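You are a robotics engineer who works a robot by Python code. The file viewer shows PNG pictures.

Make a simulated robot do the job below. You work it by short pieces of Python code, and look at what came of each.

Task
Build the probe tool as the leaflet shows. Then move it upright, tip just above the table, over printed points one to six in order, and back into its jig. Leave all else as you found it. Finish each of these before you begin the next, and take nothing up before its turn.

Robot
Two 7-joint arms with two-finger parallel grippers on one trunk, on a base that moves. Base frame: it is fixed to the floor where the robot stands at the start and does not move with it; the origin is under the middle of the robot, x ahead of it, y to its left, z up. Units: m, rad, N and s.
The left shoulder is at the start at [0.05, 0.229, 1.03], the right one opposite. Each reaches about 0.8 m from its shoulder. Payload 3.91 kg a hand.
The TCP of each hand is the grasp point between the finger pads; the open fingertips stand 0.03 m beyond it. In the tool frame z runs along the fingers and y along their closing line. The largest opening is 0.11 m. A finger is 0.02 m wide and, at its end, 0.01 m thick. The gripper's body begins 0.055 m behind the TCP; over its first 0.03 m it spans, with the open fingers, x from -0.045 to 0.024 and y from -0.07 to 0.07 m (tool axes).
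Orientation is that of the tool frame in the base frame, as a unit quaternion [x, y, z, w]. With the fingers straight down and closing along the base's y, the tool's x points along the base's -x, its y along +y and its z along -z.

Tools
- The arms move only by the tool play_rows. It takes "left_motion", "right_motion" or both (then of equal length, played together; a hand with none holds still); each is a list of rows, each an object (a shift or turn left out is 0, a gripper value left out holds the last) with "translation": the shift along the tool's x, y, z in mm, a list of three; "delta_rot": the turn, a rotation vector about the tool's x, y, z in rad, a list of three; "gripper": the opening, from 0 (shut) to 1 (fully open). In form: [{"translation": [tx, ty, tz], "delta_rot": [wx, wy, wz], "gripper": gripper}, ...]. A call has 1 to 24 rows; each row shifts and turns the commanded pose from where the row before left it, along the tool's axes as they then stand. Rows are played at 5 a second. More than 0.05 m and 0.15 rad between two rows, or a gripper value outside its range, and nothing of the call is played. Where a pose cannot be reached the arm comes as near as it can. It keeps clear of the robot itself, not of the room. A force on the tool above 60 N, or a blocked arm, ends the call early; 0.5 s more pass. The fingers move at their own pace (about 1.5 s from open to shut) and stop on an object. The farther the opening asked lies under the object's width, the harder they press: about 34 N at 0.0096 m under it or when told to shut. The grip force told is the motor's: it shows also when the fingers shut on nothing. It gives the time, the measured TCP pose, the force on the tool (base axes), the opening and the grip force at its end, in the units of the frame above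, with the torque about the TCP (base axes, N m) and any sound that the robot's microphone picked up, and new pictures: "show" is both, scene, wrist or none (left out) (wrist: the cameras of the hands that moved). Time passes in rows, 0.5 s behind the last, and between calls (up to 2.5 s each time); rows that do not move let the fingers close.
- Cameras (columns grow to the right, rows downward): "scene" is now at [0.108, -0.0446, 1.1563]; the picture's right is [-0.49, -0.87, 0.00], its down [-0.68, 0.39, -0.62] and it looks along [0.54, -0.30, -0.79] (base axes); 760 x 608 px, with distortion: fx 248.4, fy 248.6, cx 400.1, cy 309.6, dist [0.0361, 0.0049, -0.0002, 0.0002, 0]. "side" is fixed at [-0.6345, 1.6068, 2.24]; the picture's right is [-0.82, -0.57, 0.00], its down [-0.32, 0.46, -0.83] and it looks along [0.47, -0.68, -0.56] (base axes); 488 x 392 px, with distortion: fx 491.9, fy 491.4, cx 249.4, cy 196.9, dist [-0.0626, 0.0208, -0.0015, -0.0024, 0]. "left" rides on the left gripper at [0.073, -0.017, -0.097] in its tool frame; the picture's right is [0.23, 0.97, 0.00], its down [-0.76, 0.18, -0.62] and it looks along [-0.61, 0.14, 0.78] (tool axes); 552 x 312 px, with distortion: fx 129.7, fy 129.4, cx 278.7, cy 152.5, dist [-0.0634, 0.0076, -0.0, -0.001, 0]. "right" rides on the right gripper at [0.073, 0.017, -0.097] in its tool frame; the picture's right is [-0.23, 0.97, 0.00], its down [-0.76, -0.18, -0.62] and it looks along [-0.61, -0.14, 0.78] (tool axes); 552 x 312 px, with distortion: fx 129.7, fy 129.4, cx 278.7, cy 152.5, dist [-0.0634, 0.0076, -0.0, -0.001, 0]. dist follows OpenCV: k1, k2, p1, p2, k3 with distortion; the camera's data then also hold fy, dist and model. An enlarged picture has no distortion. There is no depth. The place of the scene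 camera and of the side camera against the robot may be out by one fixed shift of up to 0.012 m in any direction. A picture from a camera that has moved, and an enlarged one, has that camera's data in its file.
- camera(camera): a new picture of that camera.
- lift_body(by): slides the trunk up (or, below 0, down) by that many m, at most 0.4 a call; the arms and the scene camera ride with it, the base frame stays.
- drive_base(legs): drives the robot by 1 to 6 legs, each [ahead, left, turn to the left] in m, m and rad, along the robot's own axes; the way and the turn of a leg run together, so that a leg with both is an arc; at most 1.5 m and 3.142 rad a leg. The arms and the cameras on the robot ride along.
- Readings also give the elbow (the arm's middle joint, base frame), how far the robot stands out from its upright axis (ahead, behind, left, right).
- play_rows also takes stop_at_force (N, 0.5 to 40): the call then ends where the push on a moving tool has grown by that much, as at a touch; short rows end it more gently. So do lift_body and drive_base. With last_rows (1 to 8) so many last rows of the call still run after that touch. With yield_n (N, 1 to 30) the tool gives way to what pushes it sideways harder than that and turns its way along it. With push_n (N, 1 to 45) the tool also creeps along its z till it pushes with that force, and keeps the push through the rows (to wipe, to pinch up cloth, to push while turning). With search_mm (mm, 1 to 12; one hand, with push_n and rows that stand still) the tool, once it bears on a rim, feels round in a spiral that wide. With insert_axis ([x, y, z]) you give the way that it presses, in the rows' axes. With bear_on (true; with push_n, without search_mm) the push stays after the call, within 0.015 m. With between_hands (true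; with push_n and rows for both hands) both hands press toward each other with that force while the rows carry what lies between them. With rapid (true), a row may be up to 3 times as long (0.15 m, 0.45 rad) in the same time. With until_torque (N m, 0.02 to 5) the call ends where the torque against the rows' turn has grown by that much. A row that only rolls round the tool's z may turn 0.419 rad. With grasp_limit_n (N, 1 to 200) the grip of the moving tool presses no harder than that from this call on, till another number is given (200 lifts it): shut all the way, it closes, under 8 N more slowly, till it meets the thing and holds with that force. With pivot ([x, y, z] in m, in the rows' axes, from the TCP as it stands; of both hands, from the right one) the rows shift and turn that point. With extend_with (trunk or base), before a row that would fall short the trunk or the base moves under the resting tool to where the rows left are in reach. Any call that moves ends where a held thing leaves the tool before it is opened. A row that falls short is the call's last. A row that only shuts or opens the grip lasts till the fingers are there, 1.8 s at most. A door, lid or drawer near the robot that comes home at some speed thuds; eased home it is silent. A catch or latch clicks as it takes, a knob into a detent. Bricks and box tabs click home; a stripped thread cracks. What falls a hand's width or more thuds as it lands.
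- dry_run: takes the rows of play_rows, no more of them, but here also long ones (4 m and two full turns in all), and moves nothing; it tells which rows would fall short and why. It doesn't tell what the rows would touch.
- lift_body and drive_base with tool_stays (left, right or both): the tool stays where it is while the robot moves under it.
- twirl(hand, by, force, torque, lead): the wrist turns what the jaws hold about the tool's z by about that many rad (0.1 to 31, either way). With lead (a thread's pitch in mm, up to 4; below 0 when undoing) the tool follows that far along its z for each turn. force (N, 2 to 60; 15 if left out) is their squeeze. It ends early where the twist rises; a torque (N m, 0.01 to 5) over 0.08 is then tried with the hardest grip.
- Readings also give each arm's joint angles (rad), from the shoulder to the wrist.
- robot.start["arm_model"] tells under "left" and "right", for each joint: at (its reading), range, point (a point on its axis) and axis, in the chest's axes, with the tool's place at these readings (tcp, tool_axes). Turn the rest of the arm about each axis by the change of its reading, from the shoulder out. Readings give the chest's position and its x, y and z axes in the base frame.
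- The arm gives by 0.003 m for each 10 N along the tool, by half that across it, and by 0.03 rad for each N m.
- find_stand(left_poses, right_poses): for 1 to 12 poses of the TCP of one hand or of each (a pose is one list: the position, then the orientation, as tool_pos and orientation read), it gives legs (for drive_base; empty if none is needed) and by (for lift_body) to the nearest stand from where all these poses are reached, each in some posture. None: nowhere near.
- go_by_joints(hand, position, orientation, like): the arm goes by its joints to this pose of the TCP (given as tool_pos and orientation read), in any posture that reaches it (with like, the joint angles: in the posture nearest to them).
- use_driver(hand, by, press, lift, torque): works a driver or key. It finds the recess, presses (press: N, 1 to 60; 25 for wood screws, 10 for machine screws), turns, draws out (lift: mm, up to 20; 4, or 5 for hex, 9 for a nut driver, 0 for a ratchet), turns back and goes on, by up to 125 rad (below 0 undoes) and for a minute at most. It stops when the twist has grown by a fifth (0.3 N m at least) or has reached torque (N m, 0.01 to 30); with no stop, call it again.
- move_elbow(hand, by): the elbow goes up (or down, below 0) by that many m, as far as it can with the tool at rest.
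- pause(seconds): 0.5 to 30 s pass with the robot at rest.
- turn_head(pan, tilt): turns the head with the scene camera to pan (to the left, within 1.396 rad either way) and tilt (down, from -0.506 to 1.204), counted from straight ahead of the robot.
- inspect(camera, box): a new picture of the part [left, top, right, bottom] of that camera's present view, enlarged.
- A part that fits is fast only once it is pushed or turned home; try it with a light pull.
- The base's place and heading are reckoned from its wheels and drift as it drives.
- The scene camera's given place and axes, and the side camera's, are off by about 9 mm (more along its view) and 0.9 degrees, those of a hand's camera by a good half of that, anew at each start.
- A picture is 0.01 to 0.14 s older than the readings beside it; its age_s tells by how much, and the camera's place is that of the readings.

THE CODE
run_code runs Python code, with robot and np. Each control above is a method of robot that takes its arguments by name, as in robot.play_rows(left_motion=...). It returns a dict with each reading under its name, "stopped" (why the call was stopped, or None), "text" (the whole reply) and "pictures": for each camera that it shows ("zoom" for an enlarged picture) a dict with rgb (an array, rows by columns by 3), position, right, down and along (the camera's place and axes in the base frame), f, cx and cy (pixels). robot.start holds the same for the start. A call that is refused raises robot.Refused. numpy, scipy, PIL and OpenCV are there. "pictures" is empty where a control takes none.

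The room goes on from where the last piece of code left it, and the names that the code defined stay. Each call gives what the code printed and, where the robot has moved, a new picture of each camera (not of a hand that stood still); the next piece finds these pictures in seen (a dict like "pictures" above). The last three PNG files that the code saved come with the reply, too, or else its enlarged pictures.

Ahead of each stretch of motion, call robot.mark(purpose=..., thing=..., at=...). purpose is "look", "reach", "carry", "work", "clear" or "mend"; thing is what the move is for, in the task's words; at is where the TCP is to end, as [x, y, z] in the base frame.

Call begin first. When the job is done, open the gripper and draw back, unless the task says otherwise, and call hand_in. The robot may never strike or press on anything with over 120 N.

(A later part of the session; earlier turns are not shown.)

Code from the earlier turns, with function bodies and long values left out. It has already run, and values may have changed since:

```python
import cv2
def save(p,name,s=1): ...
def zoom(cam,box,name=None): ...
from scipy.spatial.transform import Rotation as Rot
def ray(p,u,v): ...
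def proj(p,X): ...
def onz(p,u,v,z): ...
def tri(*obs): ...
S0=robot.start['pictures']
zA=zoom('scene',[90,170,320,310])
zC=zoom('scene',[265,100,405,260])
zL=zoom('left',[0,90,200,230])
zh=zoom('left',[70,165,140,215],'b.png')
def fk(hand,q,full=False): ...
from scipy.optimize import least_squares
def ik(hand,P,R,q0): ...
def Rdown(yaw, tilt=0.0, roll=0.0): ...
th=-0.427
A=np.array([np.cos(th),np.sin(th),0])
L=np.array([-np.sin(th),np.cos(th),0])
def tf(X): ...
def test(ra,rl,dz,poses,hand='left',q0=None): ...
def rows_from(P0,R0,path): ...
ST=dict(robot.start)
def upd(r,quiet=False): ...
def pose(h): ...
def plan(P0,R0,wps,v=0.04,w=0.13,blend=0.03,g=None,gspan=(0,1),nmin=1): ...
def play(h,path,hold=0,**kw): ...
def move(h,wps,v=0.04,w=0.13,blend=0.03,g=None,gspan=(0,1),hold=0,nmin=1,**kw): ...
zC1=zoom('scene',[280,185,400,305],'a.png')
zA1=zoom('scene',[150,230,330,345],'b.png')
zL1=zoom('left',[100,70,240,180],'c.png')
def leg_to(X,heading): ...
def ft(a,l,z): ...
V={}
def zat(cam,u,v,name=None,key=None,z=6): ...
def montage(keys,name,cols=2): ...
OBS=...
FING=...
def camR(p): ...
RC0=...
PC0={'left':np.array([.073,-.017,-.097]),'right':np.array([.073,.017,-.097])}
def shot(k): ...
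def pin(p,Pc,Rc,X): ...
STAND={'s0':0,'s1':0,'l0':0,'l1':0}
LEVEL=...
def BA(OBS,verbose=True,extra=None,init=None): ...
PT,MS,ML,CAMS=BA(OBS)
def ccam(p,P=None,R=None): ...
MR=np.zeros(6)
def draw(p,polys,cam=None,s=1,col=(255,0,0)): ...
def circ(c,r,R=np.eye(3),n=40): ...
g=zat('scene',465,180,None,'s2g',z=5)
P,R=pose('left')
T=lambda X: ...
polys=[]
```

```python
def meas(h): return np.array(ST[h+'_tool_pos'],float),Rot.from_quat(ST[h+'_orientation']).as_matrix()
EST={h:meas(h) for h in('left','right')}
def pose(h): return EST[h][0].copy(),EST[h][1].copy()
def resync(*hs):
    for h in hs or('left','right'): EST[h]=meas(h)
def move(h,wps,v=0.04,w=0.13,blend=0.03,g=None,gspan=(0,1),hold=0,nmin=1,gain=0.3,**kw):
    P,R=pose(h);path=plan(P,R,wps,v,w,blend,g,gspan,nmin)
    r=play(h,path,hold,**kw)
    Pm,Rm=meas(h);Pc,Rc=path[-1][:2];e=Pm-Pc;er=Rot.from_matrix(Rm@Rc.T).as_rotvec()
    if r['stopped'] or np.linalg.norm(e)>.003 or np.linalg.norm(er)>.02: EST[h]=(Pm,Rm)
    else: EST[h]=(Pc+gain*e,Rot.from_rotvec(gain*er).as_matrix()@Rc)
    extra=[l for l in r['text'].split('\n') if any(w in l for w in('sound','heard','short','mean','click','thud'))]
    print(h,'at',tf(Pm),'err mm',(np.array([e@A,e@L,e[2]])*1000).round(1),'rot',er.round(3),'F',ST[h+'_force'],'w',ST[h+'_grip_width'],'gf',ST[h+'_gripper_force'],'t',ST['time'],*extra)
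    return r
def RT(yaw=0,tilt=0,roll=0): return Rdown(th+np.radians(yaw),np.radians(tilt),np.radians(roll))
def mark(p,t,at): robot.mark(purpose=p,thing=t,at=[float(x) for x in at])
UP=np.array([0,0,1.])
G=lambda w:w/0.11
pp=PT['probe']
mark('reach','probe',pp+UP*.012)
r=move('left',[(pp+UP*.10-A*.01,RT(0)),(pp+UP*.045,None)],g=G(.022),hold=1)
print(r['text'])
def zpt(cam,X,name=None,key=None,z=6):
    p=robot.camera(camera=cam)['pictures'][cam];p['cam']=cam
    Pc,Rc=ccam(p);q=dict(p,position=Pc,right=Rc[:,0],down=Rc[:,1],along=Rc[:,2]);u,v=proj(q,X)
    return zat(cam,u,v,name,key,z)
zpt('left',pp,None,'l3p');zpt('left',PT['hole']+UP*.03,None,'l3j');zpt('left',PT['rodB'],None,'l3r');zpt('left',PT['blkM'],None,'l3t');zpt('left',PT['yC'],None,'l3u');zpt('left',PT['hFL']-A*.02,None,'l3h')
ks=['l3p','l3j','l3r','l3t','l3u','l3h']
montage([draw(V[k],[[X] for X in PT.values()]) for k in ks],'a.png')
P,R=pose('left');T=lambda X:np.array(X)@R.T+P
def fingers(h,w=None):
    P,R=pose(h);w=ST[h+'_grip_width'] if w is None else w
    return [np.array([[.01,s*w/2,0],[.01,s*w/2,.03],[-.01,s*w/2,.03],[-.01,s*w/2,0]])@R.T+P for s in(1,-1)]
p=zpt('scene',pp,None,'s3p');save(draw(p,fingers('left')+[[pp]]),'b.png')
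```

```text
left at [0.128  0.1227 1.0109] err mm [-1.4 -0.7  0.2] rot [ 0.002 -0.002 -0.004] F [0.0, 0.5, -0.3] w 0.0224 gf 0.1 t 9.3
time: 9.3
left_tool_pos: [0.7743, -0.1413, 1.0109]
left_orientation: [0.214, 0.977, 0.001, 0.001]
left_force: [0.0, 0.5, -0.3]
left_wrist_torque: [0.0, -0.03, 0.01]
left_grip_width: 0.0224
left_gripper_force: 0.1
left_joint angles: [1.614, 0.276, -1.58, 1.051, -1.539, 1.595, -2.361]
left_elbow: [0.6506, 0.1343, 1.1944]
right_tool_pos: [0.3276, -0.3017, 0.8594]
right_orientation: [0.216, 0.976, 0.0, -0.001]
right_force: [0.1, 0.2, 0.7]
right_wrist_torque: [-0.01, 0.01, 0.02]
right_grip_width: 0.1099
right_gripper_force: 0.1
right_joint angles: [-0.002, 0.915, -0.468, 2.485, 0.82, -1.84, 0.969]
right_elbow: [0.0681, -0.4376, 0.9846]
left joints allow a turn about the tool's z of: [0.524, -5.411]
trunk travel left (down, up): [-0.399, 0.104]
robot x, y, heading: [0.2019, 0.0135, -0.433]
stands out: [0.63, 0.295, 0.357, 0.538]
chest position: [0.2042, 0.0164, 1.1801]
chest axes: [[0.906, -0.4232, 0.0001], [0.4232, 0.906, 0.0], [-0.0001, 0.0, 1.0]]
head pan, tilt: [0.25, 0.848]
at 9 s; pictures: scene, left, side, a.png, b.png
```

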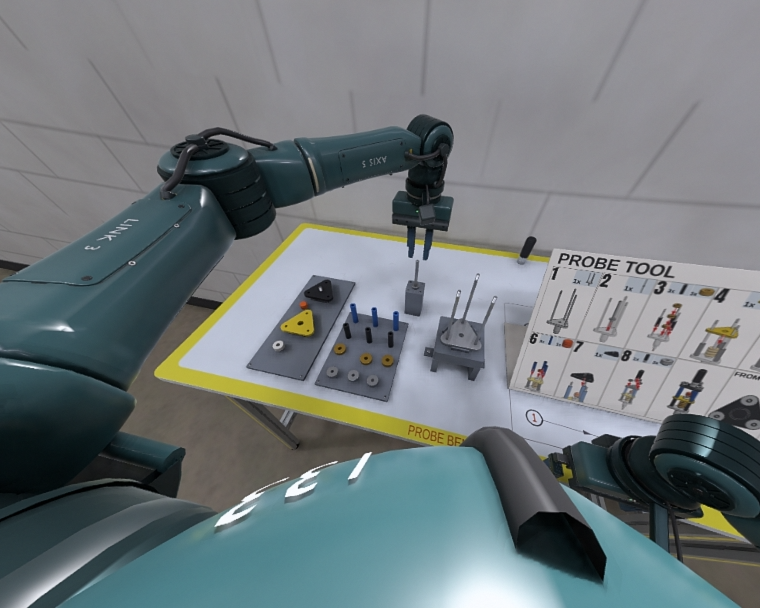

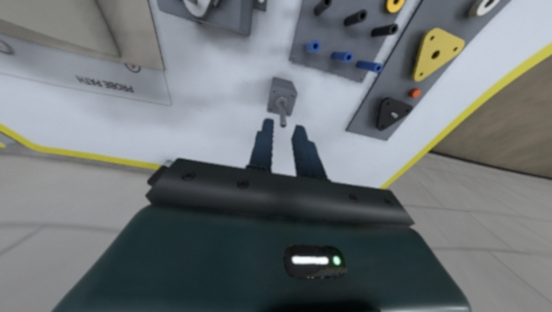

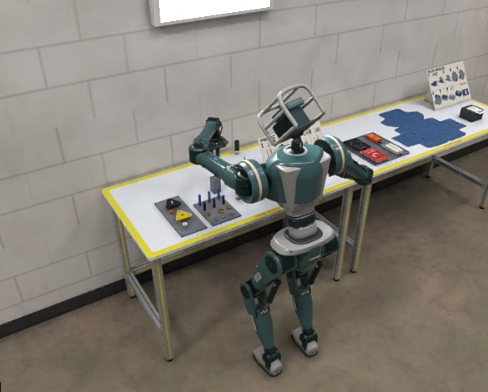

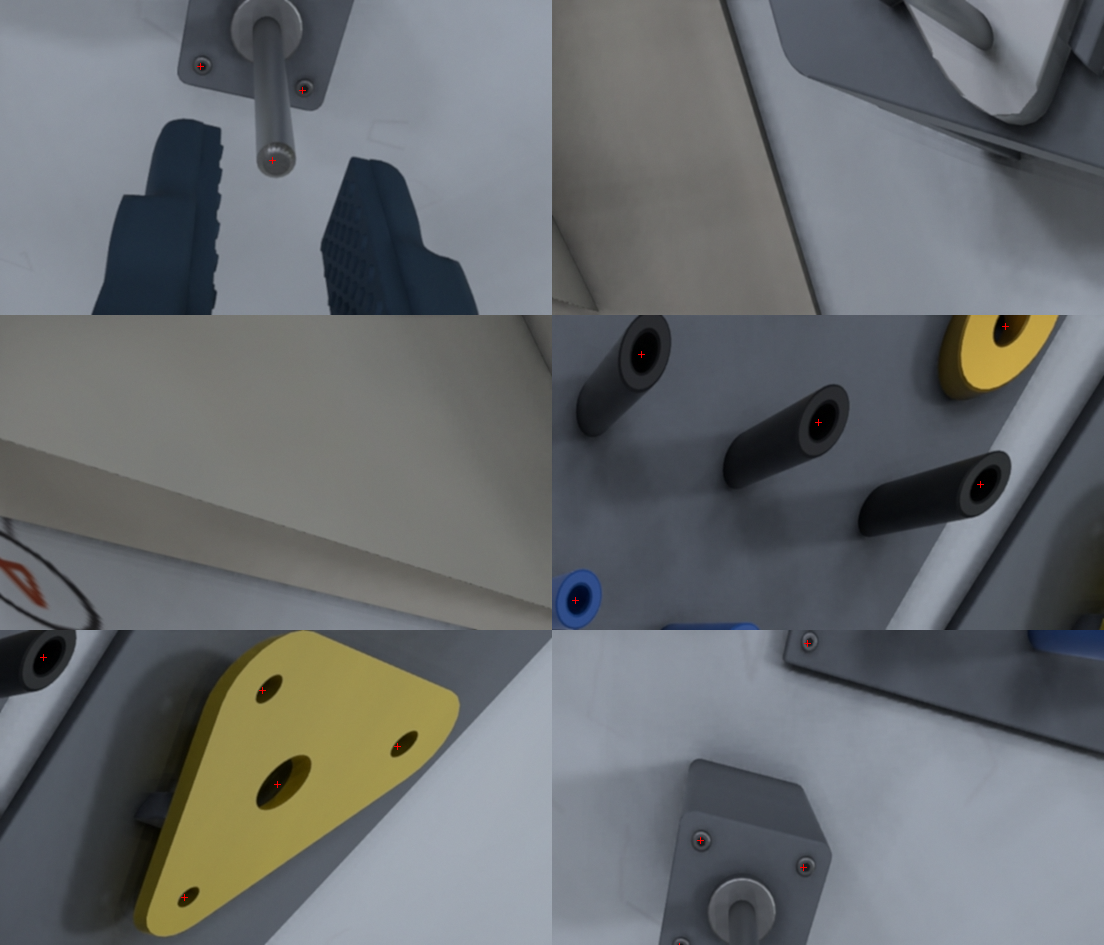

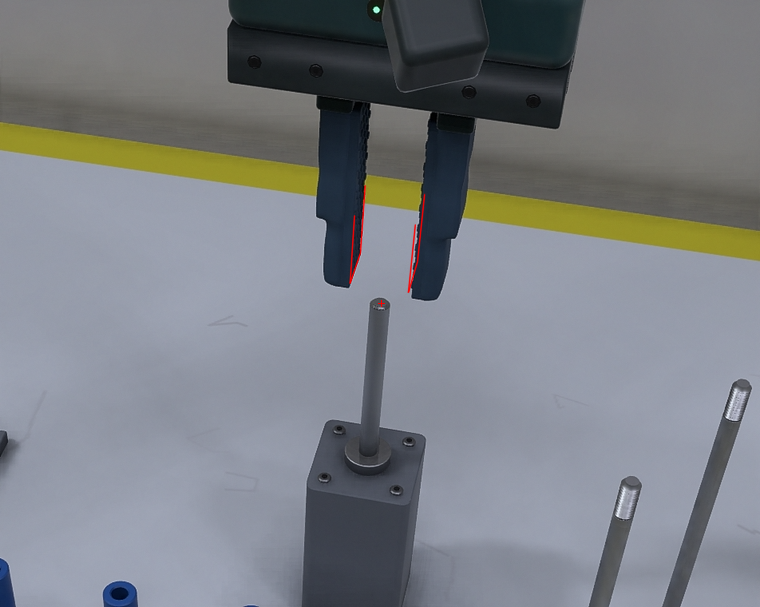

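```python
OBS.update({'l3p':dict(probe=(276,160),hBR=(203,65),hBL=(304,88)),
'l3t':dict(blkR=(94,37),blkM=(272,105),blkL=(433,168),blueR=(27,285)),
'l3u':dict(yF=(269,59),yL=(404,113),yB=(189,267),yC=(284,152)),
'l3h':dict(hFR=(149,211),hFL=(254,236),t2BR=(257,11)),
's3p':dict(probe=(379,302),rodL=(631,481),rodB=(741,383),hBL=(338,430),hBR=(409,441),hFL=(324,477),hFR=(396,490))})
FING['l3p']=[((.01,-.0111,.03),(221,127)),((.01,.0111,.03),(352,158)),((-.01,.0111,.03),(321,249))]
SFING=[('s2g','l2j',(.01,.055,.03),(130,529)),('s2g','l2j',(.01,-.055,.03),(504,583)),('s3p','l3p',(.01,.0111,.03),(349,287)),('s3p','l3p',(.01,-.0111,.03),(412,298))]
def BA(OBS,verbose=True,extra=None,init=None):
    names=sorted({n for o in OBS.values() for n in o});shots=sorted({shot(k) for k in OBS})
    X0=[]
    for n in names:
        ob=[(V[k],*o[n]) for k,o in OBS.items() if n in o]
        X0.append(init[n] if init and n in init else tri(*ob)[0])
    ni={n:i for i,n in enumerate(names)};si={s:i for i,s in enumerate(shots)}
    CR={k:camR(V[k]) for k in list(OBS)+[s[0] for s in SFING]}
    def unpack(x): return x[:6],x[6:12],x[12:15],x[15:18],x[18:18+6*len(shots)].reshape(-1,6),x[18+6*len(shots):].reshape(-1,3)
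    rv=lambda v:cv2.Rodrigues(np.ascontiguousarray(v,float))[0]
    def cam(k,x,nom=False):
        ms,ml,sh,b,sn,X=unpack(x);p=V[k];m=(ms if p['cam']=='scene' else ml)*(0 if nom else 1)
        R=CR[k];P=np.array(p['position'])+R@m[:3];R=R@rv(m[3:])
        n=sn[si[shot(k)]];P=P+n[:3];R=rv(n[3:])@R
        if STAND.get(shot(k),1)==0:
            Rz=rv([0,0,b[2]]);P=Rz@P+np.r_[b[:2],0];R=Rz@R
        return P,R
    def res(x,det=False):
        ms,ml,sh,b,sn,X=unpack(x);out=[];D={}
        for k,o in OBS.items():
            P,R=cam(k,x);e=pin(V[k],P,R,X[[ni[n] for n in o]])-np.array(list(o.values()));out.append(e.ravel()/0.8);D[k]=dict(zip(o,e.round(1)))
        Pc=PC0['left']+RC0['left']@ml[:3];Rc=RC0['left']@rv(ml[3:])
        fp=lambda a:np.array([a[0]+np.sign(a[0])*sh[0],a[1]+np.sign(a[1])*sh[1],a[2]+sh[2]])
        for k,o in FING.items():
            e=pin(V[k],Pc,Rc,np.array([fp(a) for a,_ in o]))-np.array([c for _,c in o]);out.append(e.ravel()/2);D[k+'f']=e.round(1)
        for i,(ks,kl,a,uv) in enumerate(SFING):
            P,R=cam(kl,x,True);Rt=R@RC0['left'].T;Pt=P-Rt@PC0['left']
            e=pin(V[ks],*cam(ks,x),Pt+Rt@fp(a))-np.array(uv);out.append(e.ravel()/2);D[f'sf{i}']=e.round(1)
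        out+= [ms[:3]/.009,ms[3:]/.012,ml[:3]/.004,ml[3:]/.007,sh/.001,b/np.array([.01,.01,.02]),(sn/np.array([.0006]*3+[.001]*3)).ravel()]
        for g in LEVEL:
            z=X[[ni[n] for n in g],2];out.append((z-z.mean())/.0003)
        c=X[[ni[n] for n in('rodL','rodR','rodB')]].mean(0);out.append((c-X[ni['hole']])[:2]/.0005)
        if extra: out.append(extra(lambda n:X[ni[n]]))
        return D if det else np.concatenate(out)
    x0=np.r_[MS,ML,np.zeros(6+6*len(shots)),np.array(X0).ravel()]
    s=least_squares(res,x0,loss='soft_l1',f_scale=2,x_scale=0.001,max_nfev=40)
    ms,ml,sh,b,sn,X=unpack(s.x)
    if verbose:
        print('cost',s.cost,'n',len(s.fun));print('scene',ms,'\nleft',ml,'\nbase',b,'finger',sh)
        for k in shots: print(k,(sn[si[k]]*1000).round(1))
        for k,d in res(s.x,True).items():
            if isinstance(d,dict):
                bad={n:e for n,e in d.items() if np.abs(e).max()>1.8}
                if bad: print(k,bad)
            else: print(k,d.ravel())
    return dict(zip(names,X)),ms,ml,{k:cam(k,s.x) for k in OBS}
PT0=PT
PT,MS,ML,CAMS=BA(OBS,init=PT)
for n in('probe','hole','rodB','rodL','rodR','blkM','brM','yC','nutM','t2BR'): print(n,tf(PT[n]),((PT[n]-PT0[n])*1000).round(1))
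def hcam(h='left'):
    m=ML if h=='left' else MR
    return PC0[h]+RC0[h]@m[:3],RC0[h]@Rot.from_rotvec(m[3:]).as_matrix()
def tool_from_cam(Pc,Rc,h='left'):
    p,r=hcam(h);Rt=Rc@r.T;return Pc-Rt@p,Rt
Pt,Rt=tool_from_cam(*CAMS['l3p']);print(tf(Pt),tf(pose('left')[0]),Rot.from_matrix(Rt@RT(0).T).as_rotvec(),Rt.T@(PT['probe']-Pt))
```

```text
cost 71.67092110219019 n 485
scene [-0.0087 -0.0046 -0.0118  0.0055  0.0157 -0.0066] 
left [-0.0054  0.0025  0.0035 -0.01    0.0052 -0.001 ] 
base [ 0.0003  0.0042 -0.0146] finger [-0.0002  0.0011  0.0001]
l0 [ 0.2 -0.1 -0.6  0.1  0.5 -0.6]
l1 [-0.5 -0.1  0.5 -0.1  0.4  0.4]
l2 [ 0.2  0.6  0.3  0.2 -0.8  0.1]
l3 [-0.1 -0.3 -0.3 -0.2 -0.2  0.1]
s0 [ 0.2 -0.   0.   0.2 -0.1 -0. ]
s1 [ 0.   0.3  0.4 -0.8  0.1  0.4]
s2 [ 0.  -0.2 -0.2 -0.   0.2 -0. ]
s3 [-0.1 -0.1 -0.2  0.4 -0.1 -0.4]
s1c {'rodB': array([-0.5, -2. ])}
l2f1f [-0.3  0.3 -0.5  2.3]
l2f2f [-0.3  0.  -1.4  0.7]
l3pf [-0.4  0.9  0.4 -1.2  0.2 -4. ]
sf0 [-0.5 -0.1]
sf1 [-0.6 -0.1]
sf2 [-1.1 -0.2]
sf3 [-0.7 -1. ]
probe [0.1281 0.1235 0.968 ] [-1.1  0.6  2.2]
hole [-0.0019 -0.0018  0.8919] [-0.5  0.3  2.1]
rodB [ 0.0315 -0.0015  1.0323] [-0.3  0.4  1.9]
rodL [-0.0188  0.0278  1.0321] [-0.6  0.3  1.8]
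rodR [-0.0186 -0.0314  1.0324] [-0.4  0.3  1.8]
blkM [-0.011   0.2081  0.8559] [-1.1  0.2  2.3]
brM [-0.0633  0.1985  0.8156] [-1.   0.   2.4]
yC [-0.0129  0.3879  0.8265] [-1.8 -0.2  2.6]
nutM [-0.1125  0.2115  0.8196] [-1.  -0.1  2.3]
t2BR [0.0636 0.1327 0.807 ] [-1.2  0.3  2.6]
[0.1279 0.1224 1.0105] [0.129  0.1232 1.0108] [ 0.0021 -0.0016 -0.0043] [-0.0002  0.0009  0.0426]
at 9 s; pictures: none, as the robot has not moved
```

```python
EST['left']=(Pt,Rt)
pp=PT['probe']
r=move('left',[(pp+UP*.013,RT(0))],v=.02,gain=0)
r=move('left',[(pose('left')[0],None)],g=0,grasp_limit_n=18,gain=0,hold=1)
zpt('left',pp,None,'l4p');zpt('scene',pp-UP*.03,'b.png','s4p');save(V['l4p'],'a.png',2)
print(r['text'])
```

```text
left at [0.128  0.1227 0.9813] err mm [-0.1 -0.8  0.3] rot [ 0.001 -0.004  0.004] F [0.3, 0.8, -0.5] w 0.0224 gf 0.0 t 10.2
left at [0.1279 0.1232 0.981 ] err mm [-0.3 -0.3  0. ] rot [-0.002  0.     0.006] F [-0.7, -0.2, 0.2] w 0.007 gf 25.2 t 11.5 left_mean force: [0.0, -0.04, 0.17] right_mean force: [0.1, 0.03, -0.01]
time: 11.5
left_tool_pos: [0.7744, -0.1408, 0.981]
left_orientation: [0.209, 0.978, -0.001, 0.0]
left_force: [-0.7, -0.2, 0.2]
left_mean force: [0.0, -0.04, 0.17]
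left_wrist_torque: [0.01, 0.02, -0.03]
left_grip_width: 0.007
left_gripper_force: 25.2
left_joint angles: [1.567, 0.281, -1.593, 1.056, -1.56, 1.545, -2.351]
left_elbow: [0.6518, 0.1337, 1.1791]
right_tool_pos: [0.3276, -0.3018, 0.8594]
right_orientation: [0.216, 0.976, 0.0, -0.001]
right_force: [0.8, 0.4, -0.5]
right_mean force: [0.1, 0.03, -0.01]
right_wrist_torque: [-0.02, 0.01, 0.01]
right_grip_width: 0.1099
right_gripper_force: 0.2
right_joint angles: [-0.002, 0.915, -0.468, 2.485, 0.82, -1.84, 0.969]
right_elbow: [0.0681, -0.4376, 0.9846]
left joints allow a turn about the tool's z of: [0.524, -5.411]
trunk travel left (down, up): [-0.399, 0.104]
robot x, y, heading: [0.2019, 0.0135, -0.433]
stands out: [0.63, 0.295, 0.359, 0.538]
chest position: [0.2042, 0.0163, 1.1801]
chest axes: [[0.906, -0.4232, 0.0], [0.4232, 0.906, 0.0], [0.0, 0.0, 1.0]]
head pan, tilt: [0.25, 0.848]
at 12 s; pictures: scene, left, side, b.png, a.png
```

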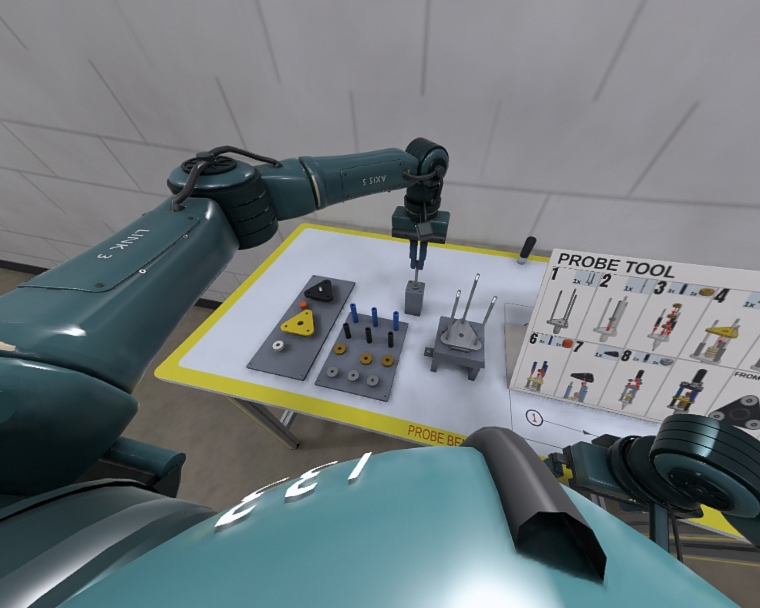

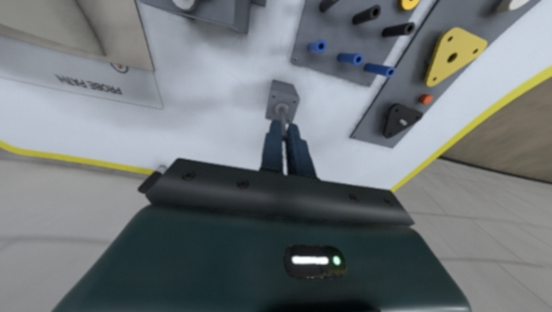

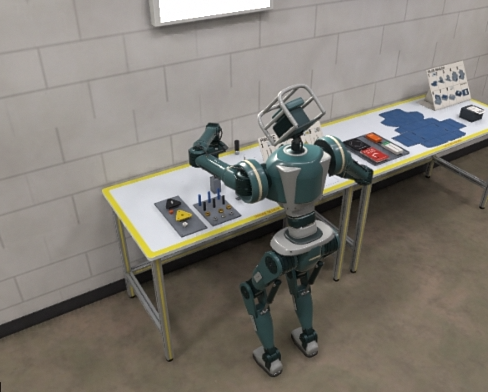

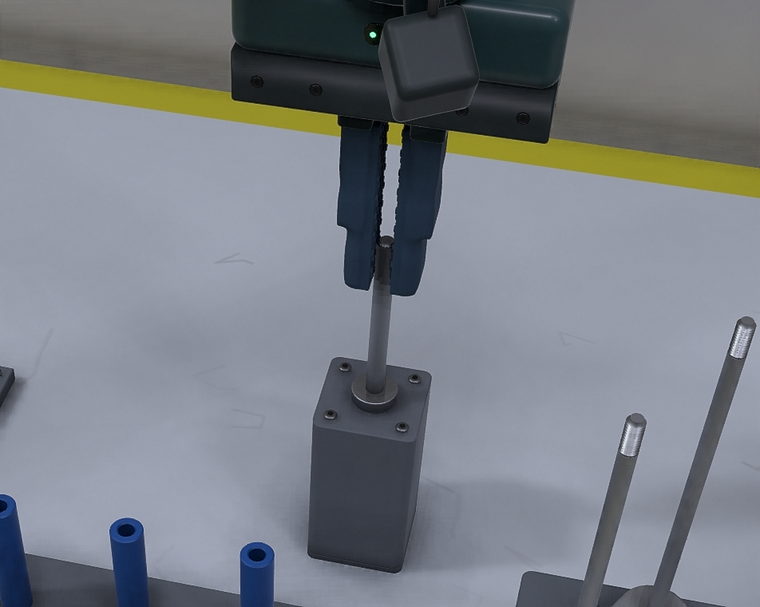

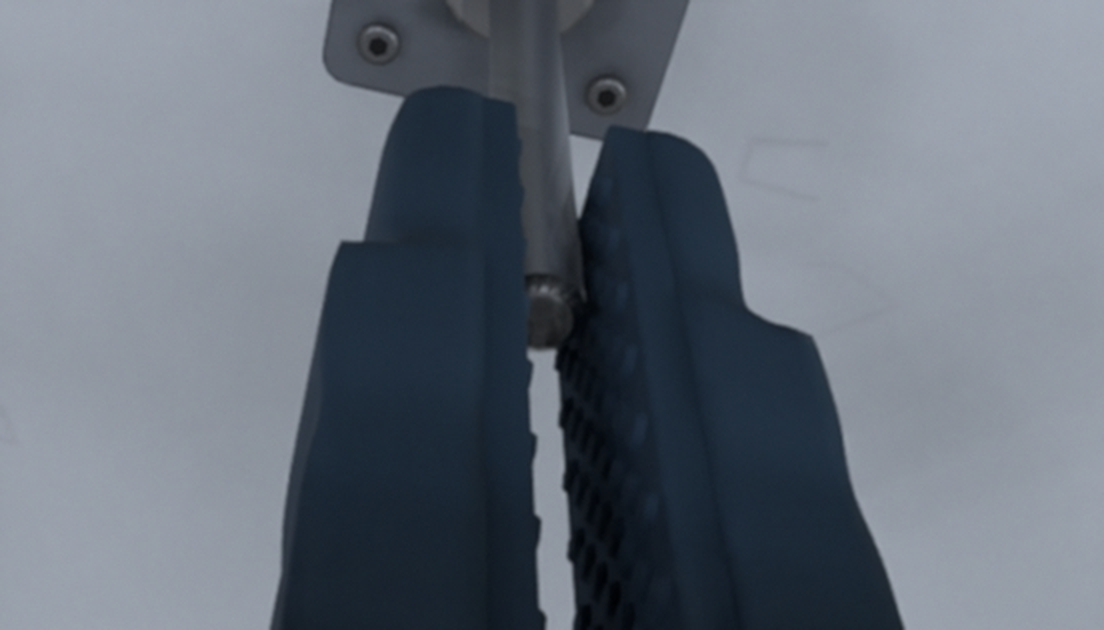

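```python
hole=PT['hole'];P,R=pose('left');GR=dict(P=P.copy(),R=R.copy())
mark('carry','probe',[hole[0],hole[1],.988])
z=P[2]+.108
r=move('left',[(P+UP*.108,None),(ft(.025,.045,z),None),([hole[0],hole[1],z],None)],v=.03,blend=.015,hold=1,gain=0)
zpt('left',hole,None,'l5h');zpt('left',PT['rodB'],None,'l5b');zpt('left',PT['rodL'],None,'l5l');zpt('left',PT['rodR'],None,'l5r')
montage([draw(V[k],[[X] for X in PT.values()]) for k in('l5h','l5b','l5l','l5r')],'a.png')
p=zpt('scene',hole+UP*.06,'b.png','s5j')
```

```text
left at [ 0.0001 -0.0015  1.0906] err mm [2.  0.3 1.6] rot [-0.002 -0.002  0.006] F [-0.8, 0.4, -0.3] w 0.007 gf 24.9 t 14.3
at 14 s; pictures: scene, left, side, a.png, b.png
```

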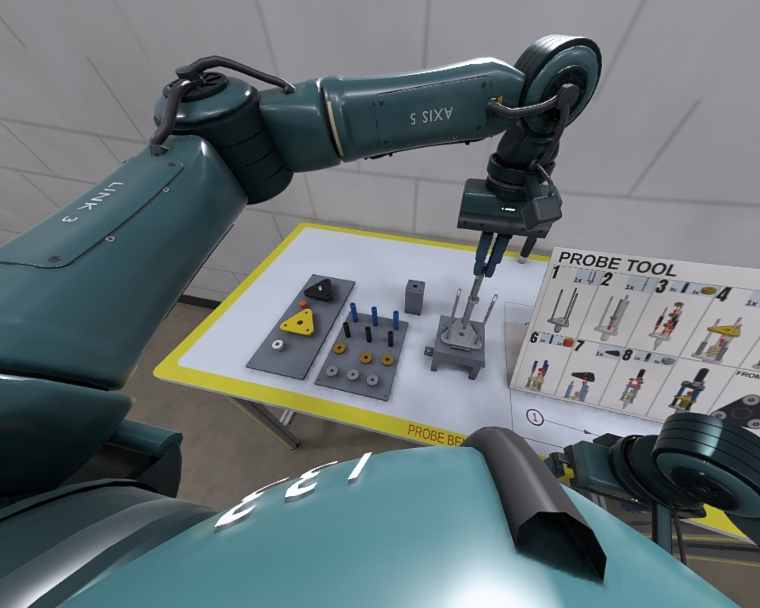

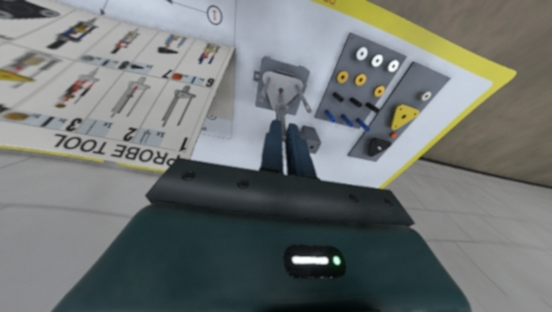

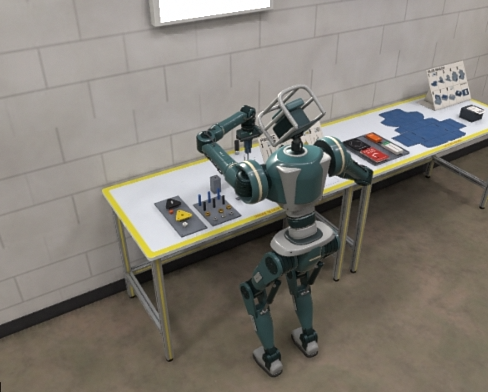

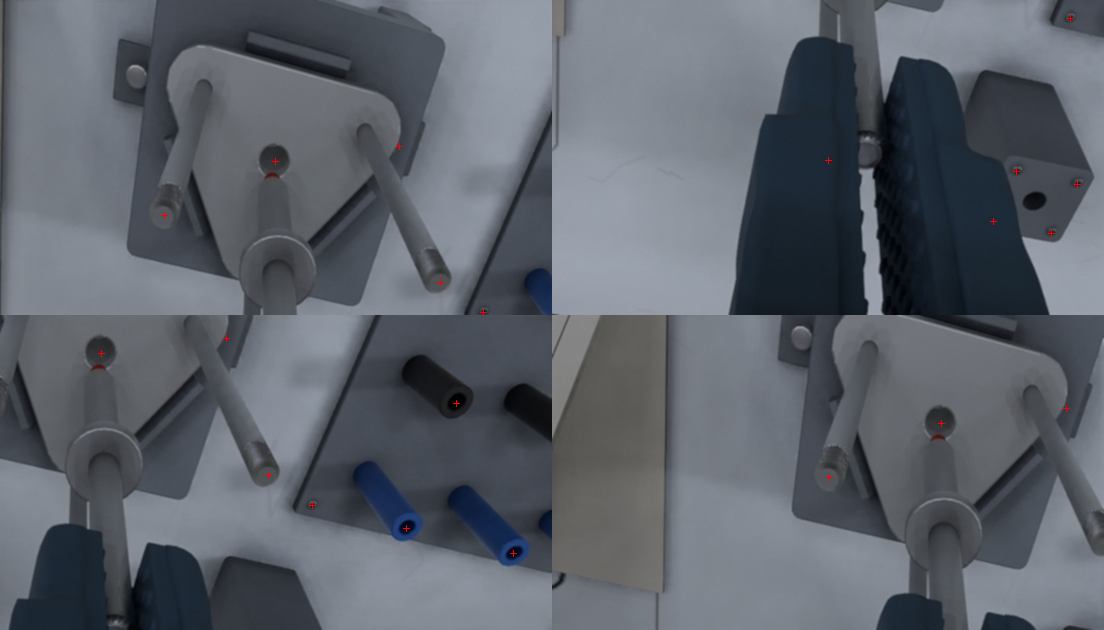

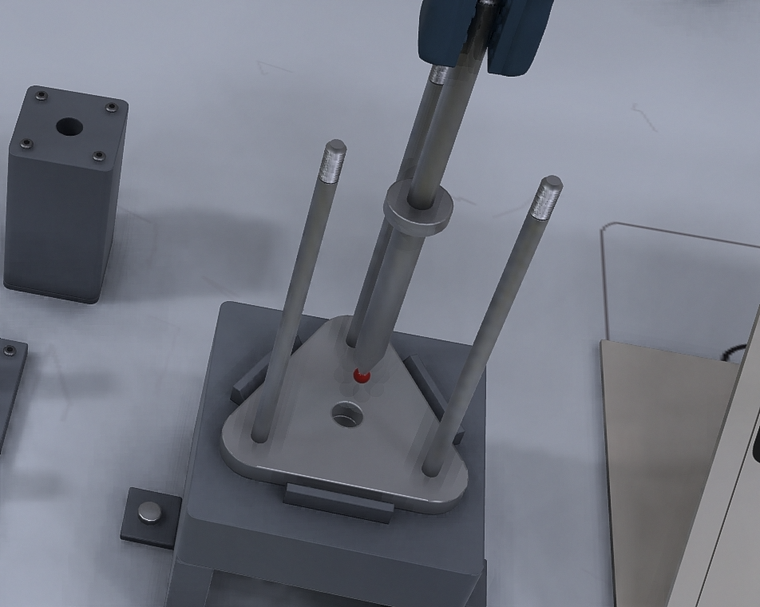

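```python
rv=lambda v:cv2.Rodrigues(np.ascontiguousarray(v,float))[0]
def pnp(obs,sp=.0008,sr=.0012,pr=True):
    """obs: {key:{name or tuple:(u,v)}} of one shot -> corrected cameras"""
    base={k:ccam(V[k]) for k in obs}
    def cams(x): return {k:(b[0]+x[:3],rv(x[3:])@b[1]) for k,b in base.items()}
    def f(x):
        C=cams(x);o=[x[:3]/sp,x[3:]/sr]
        for k,ob in obs.items():
            if ob: o.append(((pin(V[k],*C[k],np.array([PT[n] if isinstance(n,str) else n for n in ob]))-np.array(list(ob.values())))/.8).ravel())
        return np.concatenate(o)
    s=least_squares(f,np.zeros(6),x_scale=.001,loss='soft_l1',f_scale=2)
    if pr: print('pnp',(s.x*1000).round(1),'res',(s.fun[6:]*.8).round(1))
    C=cams(s.x);CAMS.update(C);return C
def cray(k,u,v):
    P,R=CAMS.get(k) or ccam(V[k]);p=V[k];d=R@np.array([(u-p['cx'])/p['f'],(v-p['cy'])/p['f'],1]);return P,d/np.linalg.norm(d)
def ctri(*obs):
    M=np.zeros((3,3));b=np.zeros(3);rs=[]
    for k,u,v in obs:
        o,d=cray(k,u,v);m=np.eye(3)-np.outer(d,d);M+=m;b+=m@o;rs.append((o,m))
    X=np.linalg.solve(M,b);return X,[round(float(np.linalg.norm(m@(X-o))*1000),2) for o,m in rs]
def conz(k,u,v,z):
    o,d=cray(k,u,v);return o+d*(z-o[2])/d[2]
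def tv(d): return (np.array([d@A,d@L,d[2]])*1000).round(1)
OBS.update({'l5h':dict(hole=(274,160),rodR=(165,215),rodL=(438,281)),'l5b':dict(hFR=(465,170),hFL=(525,183),hBL=(499,232),t2BR=(519,18)),'l5l':dict(blkR=(457,88),blueR=(407,213),blueM=(514,238),t2BR=(313,190)),
's5j':dict(hole=(347,413),rodL=(336,144),rodR=(552,180),hBL=(41,95),hBR=(113,107),hFL=(26,144),hFR=(99,157),bolt=(150,511))})
PT0=PT;PT,MS,ML,CAMS=BA(OBS,init=PT)
for n in('probe','hole','rodB','rodL','rodR','blkM','brM','yC','nutM','t2BR'): print(n,tf(PT[n]),((PT[n]-PT0[n])*1000).round(1))
hole=PT['hole']
ball,e=ctri(('s5j',361.5,376),('l5h',271.5,182));print(tv(ball-hole),e)
col,e=ctri(('s5j',419,202),('l5h',278,272));print(tv(col-hole),e)
Pt,Rt=tool_from_cam(*CAMS['l5h']);print(tv(Pt-hole),Rot.from_matrix(Rt@RT(0).T).as_rotvec())
```

```text
cost 80.32777429778864 n 535
scene [-0.0086 -0.0046 -0.0119  0.0054  0.0155 -0.0061] 
left [-0.0053  0.0026  0.0035 -0.0097  0.0048 -0.0007] 
base [ 0.0006  0.0043 -0.0146] finger [-0.0002  0.0011  0.    ]
l0 [ 0.2 -0.2 -0.7  0.1  0.5 -0.6]
l1 [-0.5 -0.1  0.4 -0.   0.5  0.4]
l2 [ 0.3  0.6  0.2  0.6 -0.9  0.2]
l3 [-0.1 -0.3 -0.3 -0.  -0.2  0. ]
l5 [ 0.   0.1  0.3 -0.8  0.1 -0.1]
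s0 [ 0.3  0.  -0.   0.2  0.1 -0. ]
s1 [ 0.1  0.3  0.3 -0.8  0.3  0.4]
s2 [ 0.2 -0.2 -0.3 -0.1  0.2 -0.1]
s3 [-0.1 -0.1 -0.2  0.3 -0.2 -0.4]
s5 [-0.4 -0.1  0.2  0.3 -0.2  0.1]
s1c {'rodB': array([-0.5, -1.9])}
l0 {'rodR': array([2. , 0.1])}
l2f1f [-0.3  0.4 -0.4  2.4]
l2f2f [-0.4 -0.1 -1.4  0.7]
l3pf [-0.6  0.8  0.4 -1.3  0.2 -4. ]
sf0 [-0.7 -0.2]
sf1 [-0.7 -0.2]
sf2 [-1.2 -0.2]
sf3 [-0.7 -1. ]
probe [0.1281 0.1235 0.9679] [-0.  0. -0.]
hole [-0.002  -0.0018  0.8919] [-0.1  0.  -0. ]
rodB [ 0.0315 -0.0015  1.0322] [ 0.  -0.  -0.1]
rodL [-0.0187  0.0277  1.0319] [ 0.  -0.1 -0.1]
rodR [-0.0186 -0.0313  1.0323] [ 0.   0.1 -0.1]
blkM [-0.011   0.2081  0.856 ] [0.  0.  0.1]
brM [-0.0633  0.1986  0.8157] [0.  0.1 0.1]
yC [-0.0129  0.3879  0.8266] [ 0.1 -0.   0.1]
nutM [-0.1125  0.2115  0.8198] [0.1 0.1 0.1]
t2BR [0.0635 0.1328 0.8072] [-0.1  0.2  0.2]
[ 2.7 -1.  18.7] [0.13, 0.13]
[  1.7  -0.5 106.1] [0.03, 0.03]
[  1.4  -0.3 197.3] [-0.0021  0.001   0.0064]
at 14 s; pictures: none, as the robot has not moved
```

```python
EST['left']=(Pt,Rt)
P1=Pt-A*.0020+L*.0007
r=move('left',[(P1-UP*.012,None),(np.r_[P1[:2],.9885],None)],v=.012,blend=.004,gain=0,stop_at_force=6,hold=2)
zpt('left',hole+UP*.03,None,'l6h');save(V['l6h'],'a.png',2);zpt('scene',hole+UP*.05,'b.png','s6j',z=5)
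```

```text
left at [-0.0035 -0.0005  0.9903] err mm [-0.9  0.9  1.8] rot [-0.    -0.003 -0.002] F [-0.7, -0.7, -0.8] w 0.007 gf 24.8 t 19.0 left_mean force: [0.41, 0.04, -0.37] right_mean force: [-0.1, -0.06, 0.15]
at 19 s; pictures: scene, left, side, a.png, b.png
```

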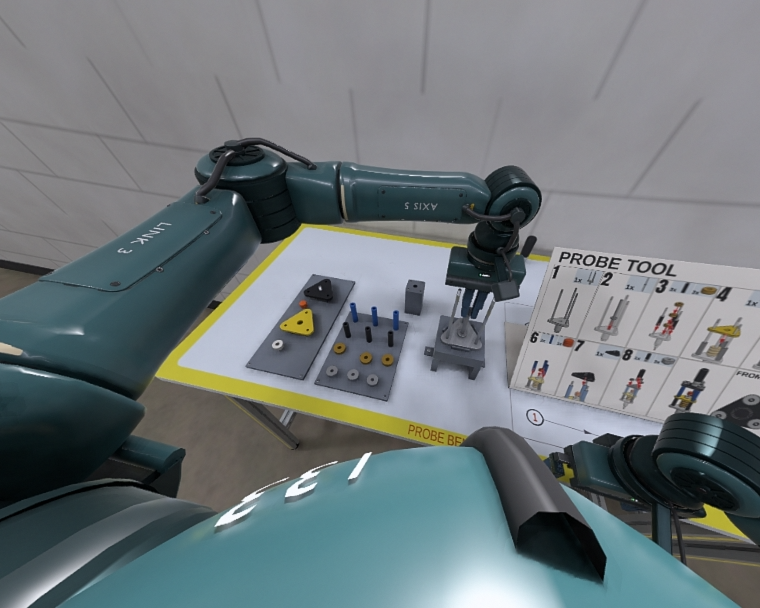

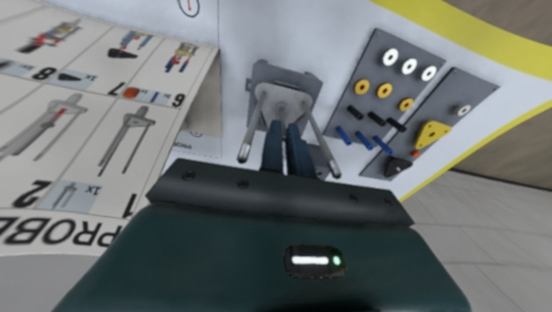

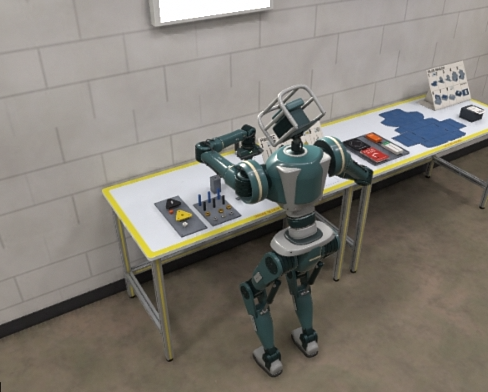

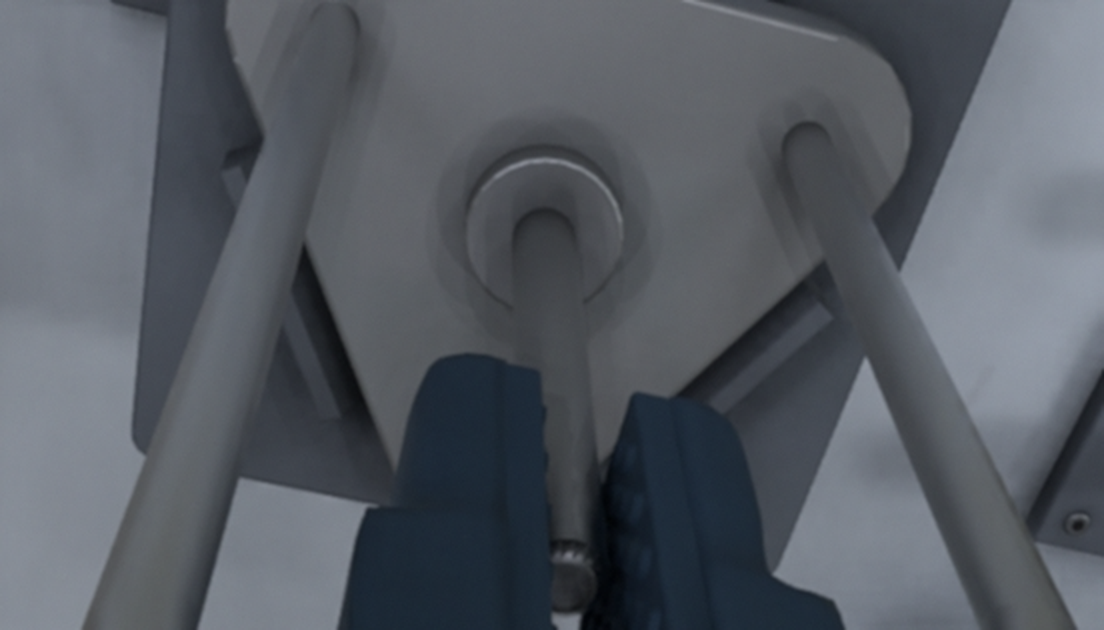

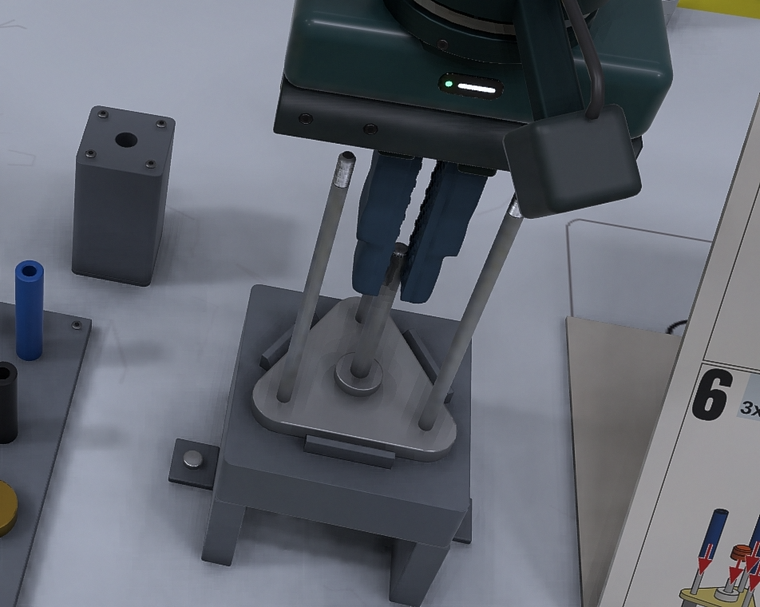

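```python
def vpose(h='left'):
    p=robot.camera(camera=h)['pictures'][h];R=camR(p)@RC0[h].T;P=np.array(p['position'])-R@PC0[h]
    Pm,Rm=meas(h)
    R=Rot.from_matrix(np.array([R,Rm])).mean([.65,.35]).as_matrix()
    return .6*P+.4*Pm,R
def vsync(h='left',k=1.):
    P,R=vpose(h);P0,R0=pose(h)
    EST[h]=(P0+k*(P-P0),Rot.from_rotvec(k*Rot.from_matrix(R@R0.T).as_rotvec()).as_matrix()@R0)
HELD={}
def grip(name,top,limit,h='left',hold=1):
    r=move(h,[(pose(h)[0],None)],g=0,grasp_limit_n=limit,gain=0,hold=hold)
    vsync(h,.8);P,R=pose(h)
    o=R.T@(top-P);print('in hand mm',(o*1000).round(1));o[1]=0
    ax=R.T@UP;ax[1]=0;ax/=np.linalg.norm(ax)
    HELD.clear();HELD.update(name=name,top=o,ax=ax)
    return r
def held(d=0.,h='left'):
    P,R=pose(h);return P+R@(HELD['top']-HELD['ax']*d)
def tcp_for(X,d,R): return X-R@(HELD['top']-HELD['ax']*d)
def look(n,X,rad,ln,extra=[],z=6):
    kl,ks=f'l{n}a',f's{n}a';zpt('left',X,None,kl,z=z);zpt('scene',X,None,ks)
    polys=[circ(held(0),rad),circ(held(ln),rad)]+extra+[[PT[k]] for k in PT if k not in GONE]
    a=draw(V[kl],polys,s=2);b=draw(V[ks],polys)[150:450,230:530];b2=draw(V[ks],polys,s=2)[300:930,460:1060]
    save(np.hstack([a,b2]),'a.png')
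    raw=np.hstack([draw(V[kl],[],s=2),draw(V[ks],[],s=2)[300:930,460:1060]]);save(raw,'b.png')
GONE={'probe'}
ZC=1.078
mark('clear','probe',[hole[0],hole[1],ZC])
r=move('left',[(pose('left')[0],None)],g=G(.026),gain=0)
X=PT['blkR'];mark('reach','black spacer 1',X+UP*.015)
P=pose('left')[0]
r=move('left',[(np.r_[P[:2],ZC+.01],RT(0)),(X*[1,1,0]+UP*(ZC-.005)-L*.01,None),(X+UP*.07,None),(X+UP*.015,None)],blend=.03,hold=1)
vsync(k=.8);print('off',tv(pose('left')[0]-X))
p=zpt('left',X,None,'l7a');save(draw(p,[circ(X,.006)]+fingers('left'),s=2),'a.png')
p=zpt('scene',hole+UP*.05,'b.png','s7a')
```

```text
left at [-0.0035 -0.0005  0.9902] err mm [-0.9  0.9  1.7] rot [-0.    -0.003 -0.002] F [-0.4, -0.4, -1.1] w 0.0261 gf 0.1 t 19.8 left_mean force: [-0.23, 0.13, -0.34] right_mean force: [0.25, -0.22, -0.15]
left at [-0.0102  0.1542  0.8713] err mm [0.5 1.  0.4] rot [ 0.003  0.003 -0.004] F [-0.1, -0.1, 0.3] w 0.0261 gf 0.1 t 23.0
off [ 0.   0.2 15.2]
at 23 s; pictures: scene, left, side, a.png, b.png
```

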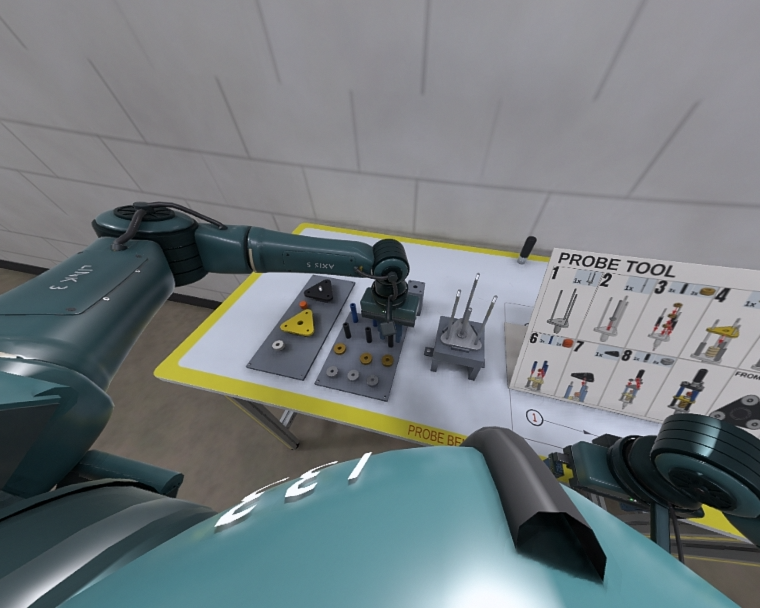

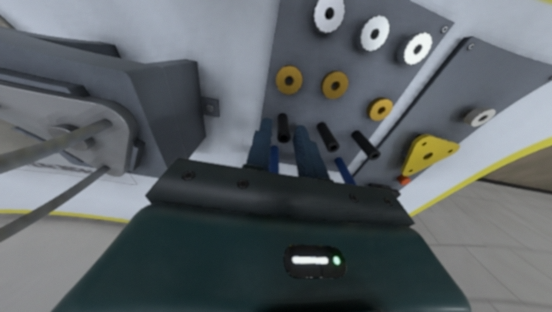

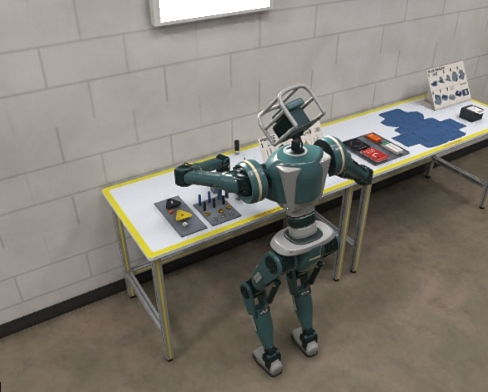

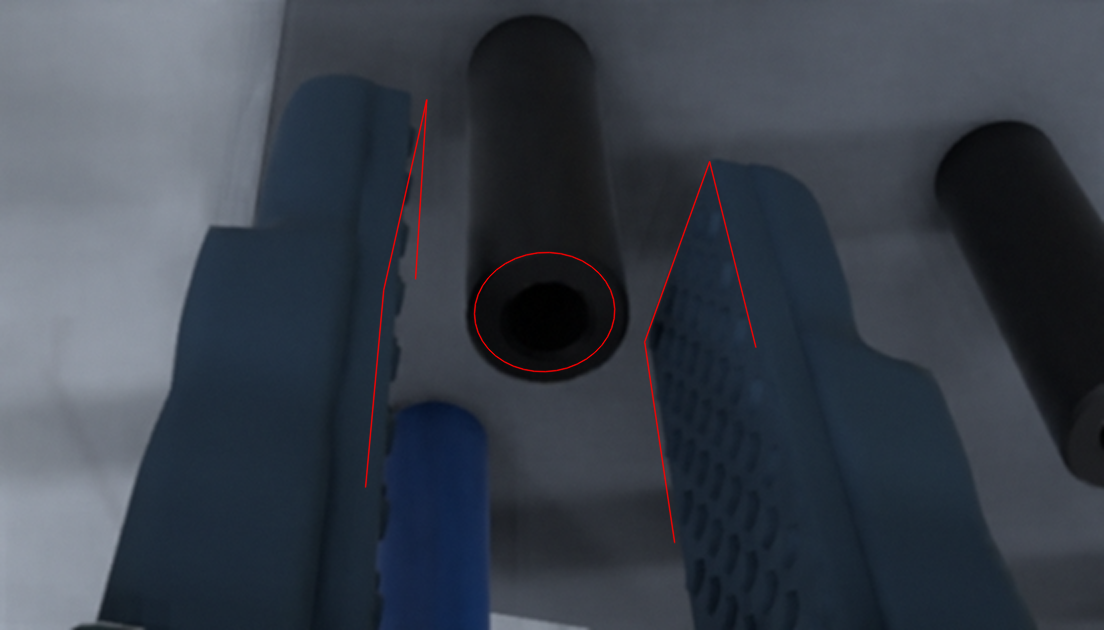

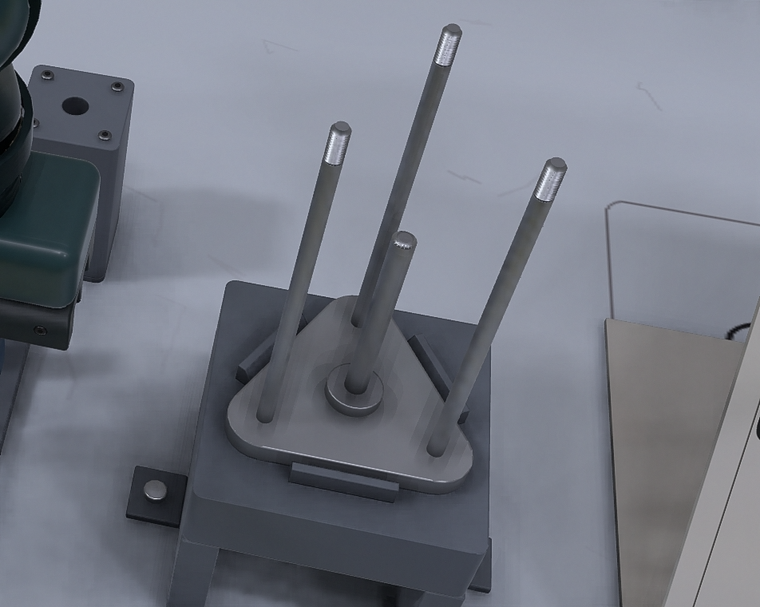

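```python
def carry_to(tip,ln,gap=.008,yaw=0,lift=.04,zc=None,h='left',via=None):
    P,R=pose(h);Rt=RT(yaw);T=tcp_for(tip+UP*gap,ln,Rt);zc=zc or T[2]+.006
    d=(P-T)*[1,1,0];d/=np.linalg.norm(d)
    wps=[(P+UP*lift,None),(np.r_[(T+d*.085)[:2],zc],Rt),(np.r_[T[:2],zc],None),(T,None)] if zc>T[2]+.008 else [(P+UP*lift,None),(np.r_[(T+d*.085)[:2],zc],Rt),(T,None)]
    r=move(h,wps,blend=.025,hold=1,gain=0);vsync(h,.8)
    print('bottom vs tip',tv(held(ln)-tip),'top vs tip',tv(held(0)-tip))
    return r
grip('blkR',PT['blkR'],12);GONE.add('blkR')
assert .011<ST['left_grip_width']<.016
mark('carry','black spacer 1',[*PT['rodB'][:2],.986])
carry_to(PT['rodB'],.05)
look(8,PT['rodB']+UP*.015,.007,.05)
```

```text
left at [-0.0101  0.1543  0.8714] err mm [0.5 0.8 0.2] rot [ 0.    -0.002 -0.001] F [0.9, 0.2, -0.5] w 0.0131 gf 10.6 t 24.4 left_mean force: [-0.13, -0.1, -0.02] right_mean force: [0.16, -0.08, -0.03]
in hand mm [-0.  -0.2 15.4]
left at [ 0.0302 -0.0012  1.1064] err mm [-1.1  0.3  0.8] rot [ 0.     0.    -0.004] F [-0.6, -0.3, -0.2] w 0.0131 gf 9.5 t 27.1
bottom vs tip [-1.5  0.4  7.4] top vs tip [-1.6  0.5 57.4]
at 27 s; pictures: scene, left, side, a.png, b.png
```

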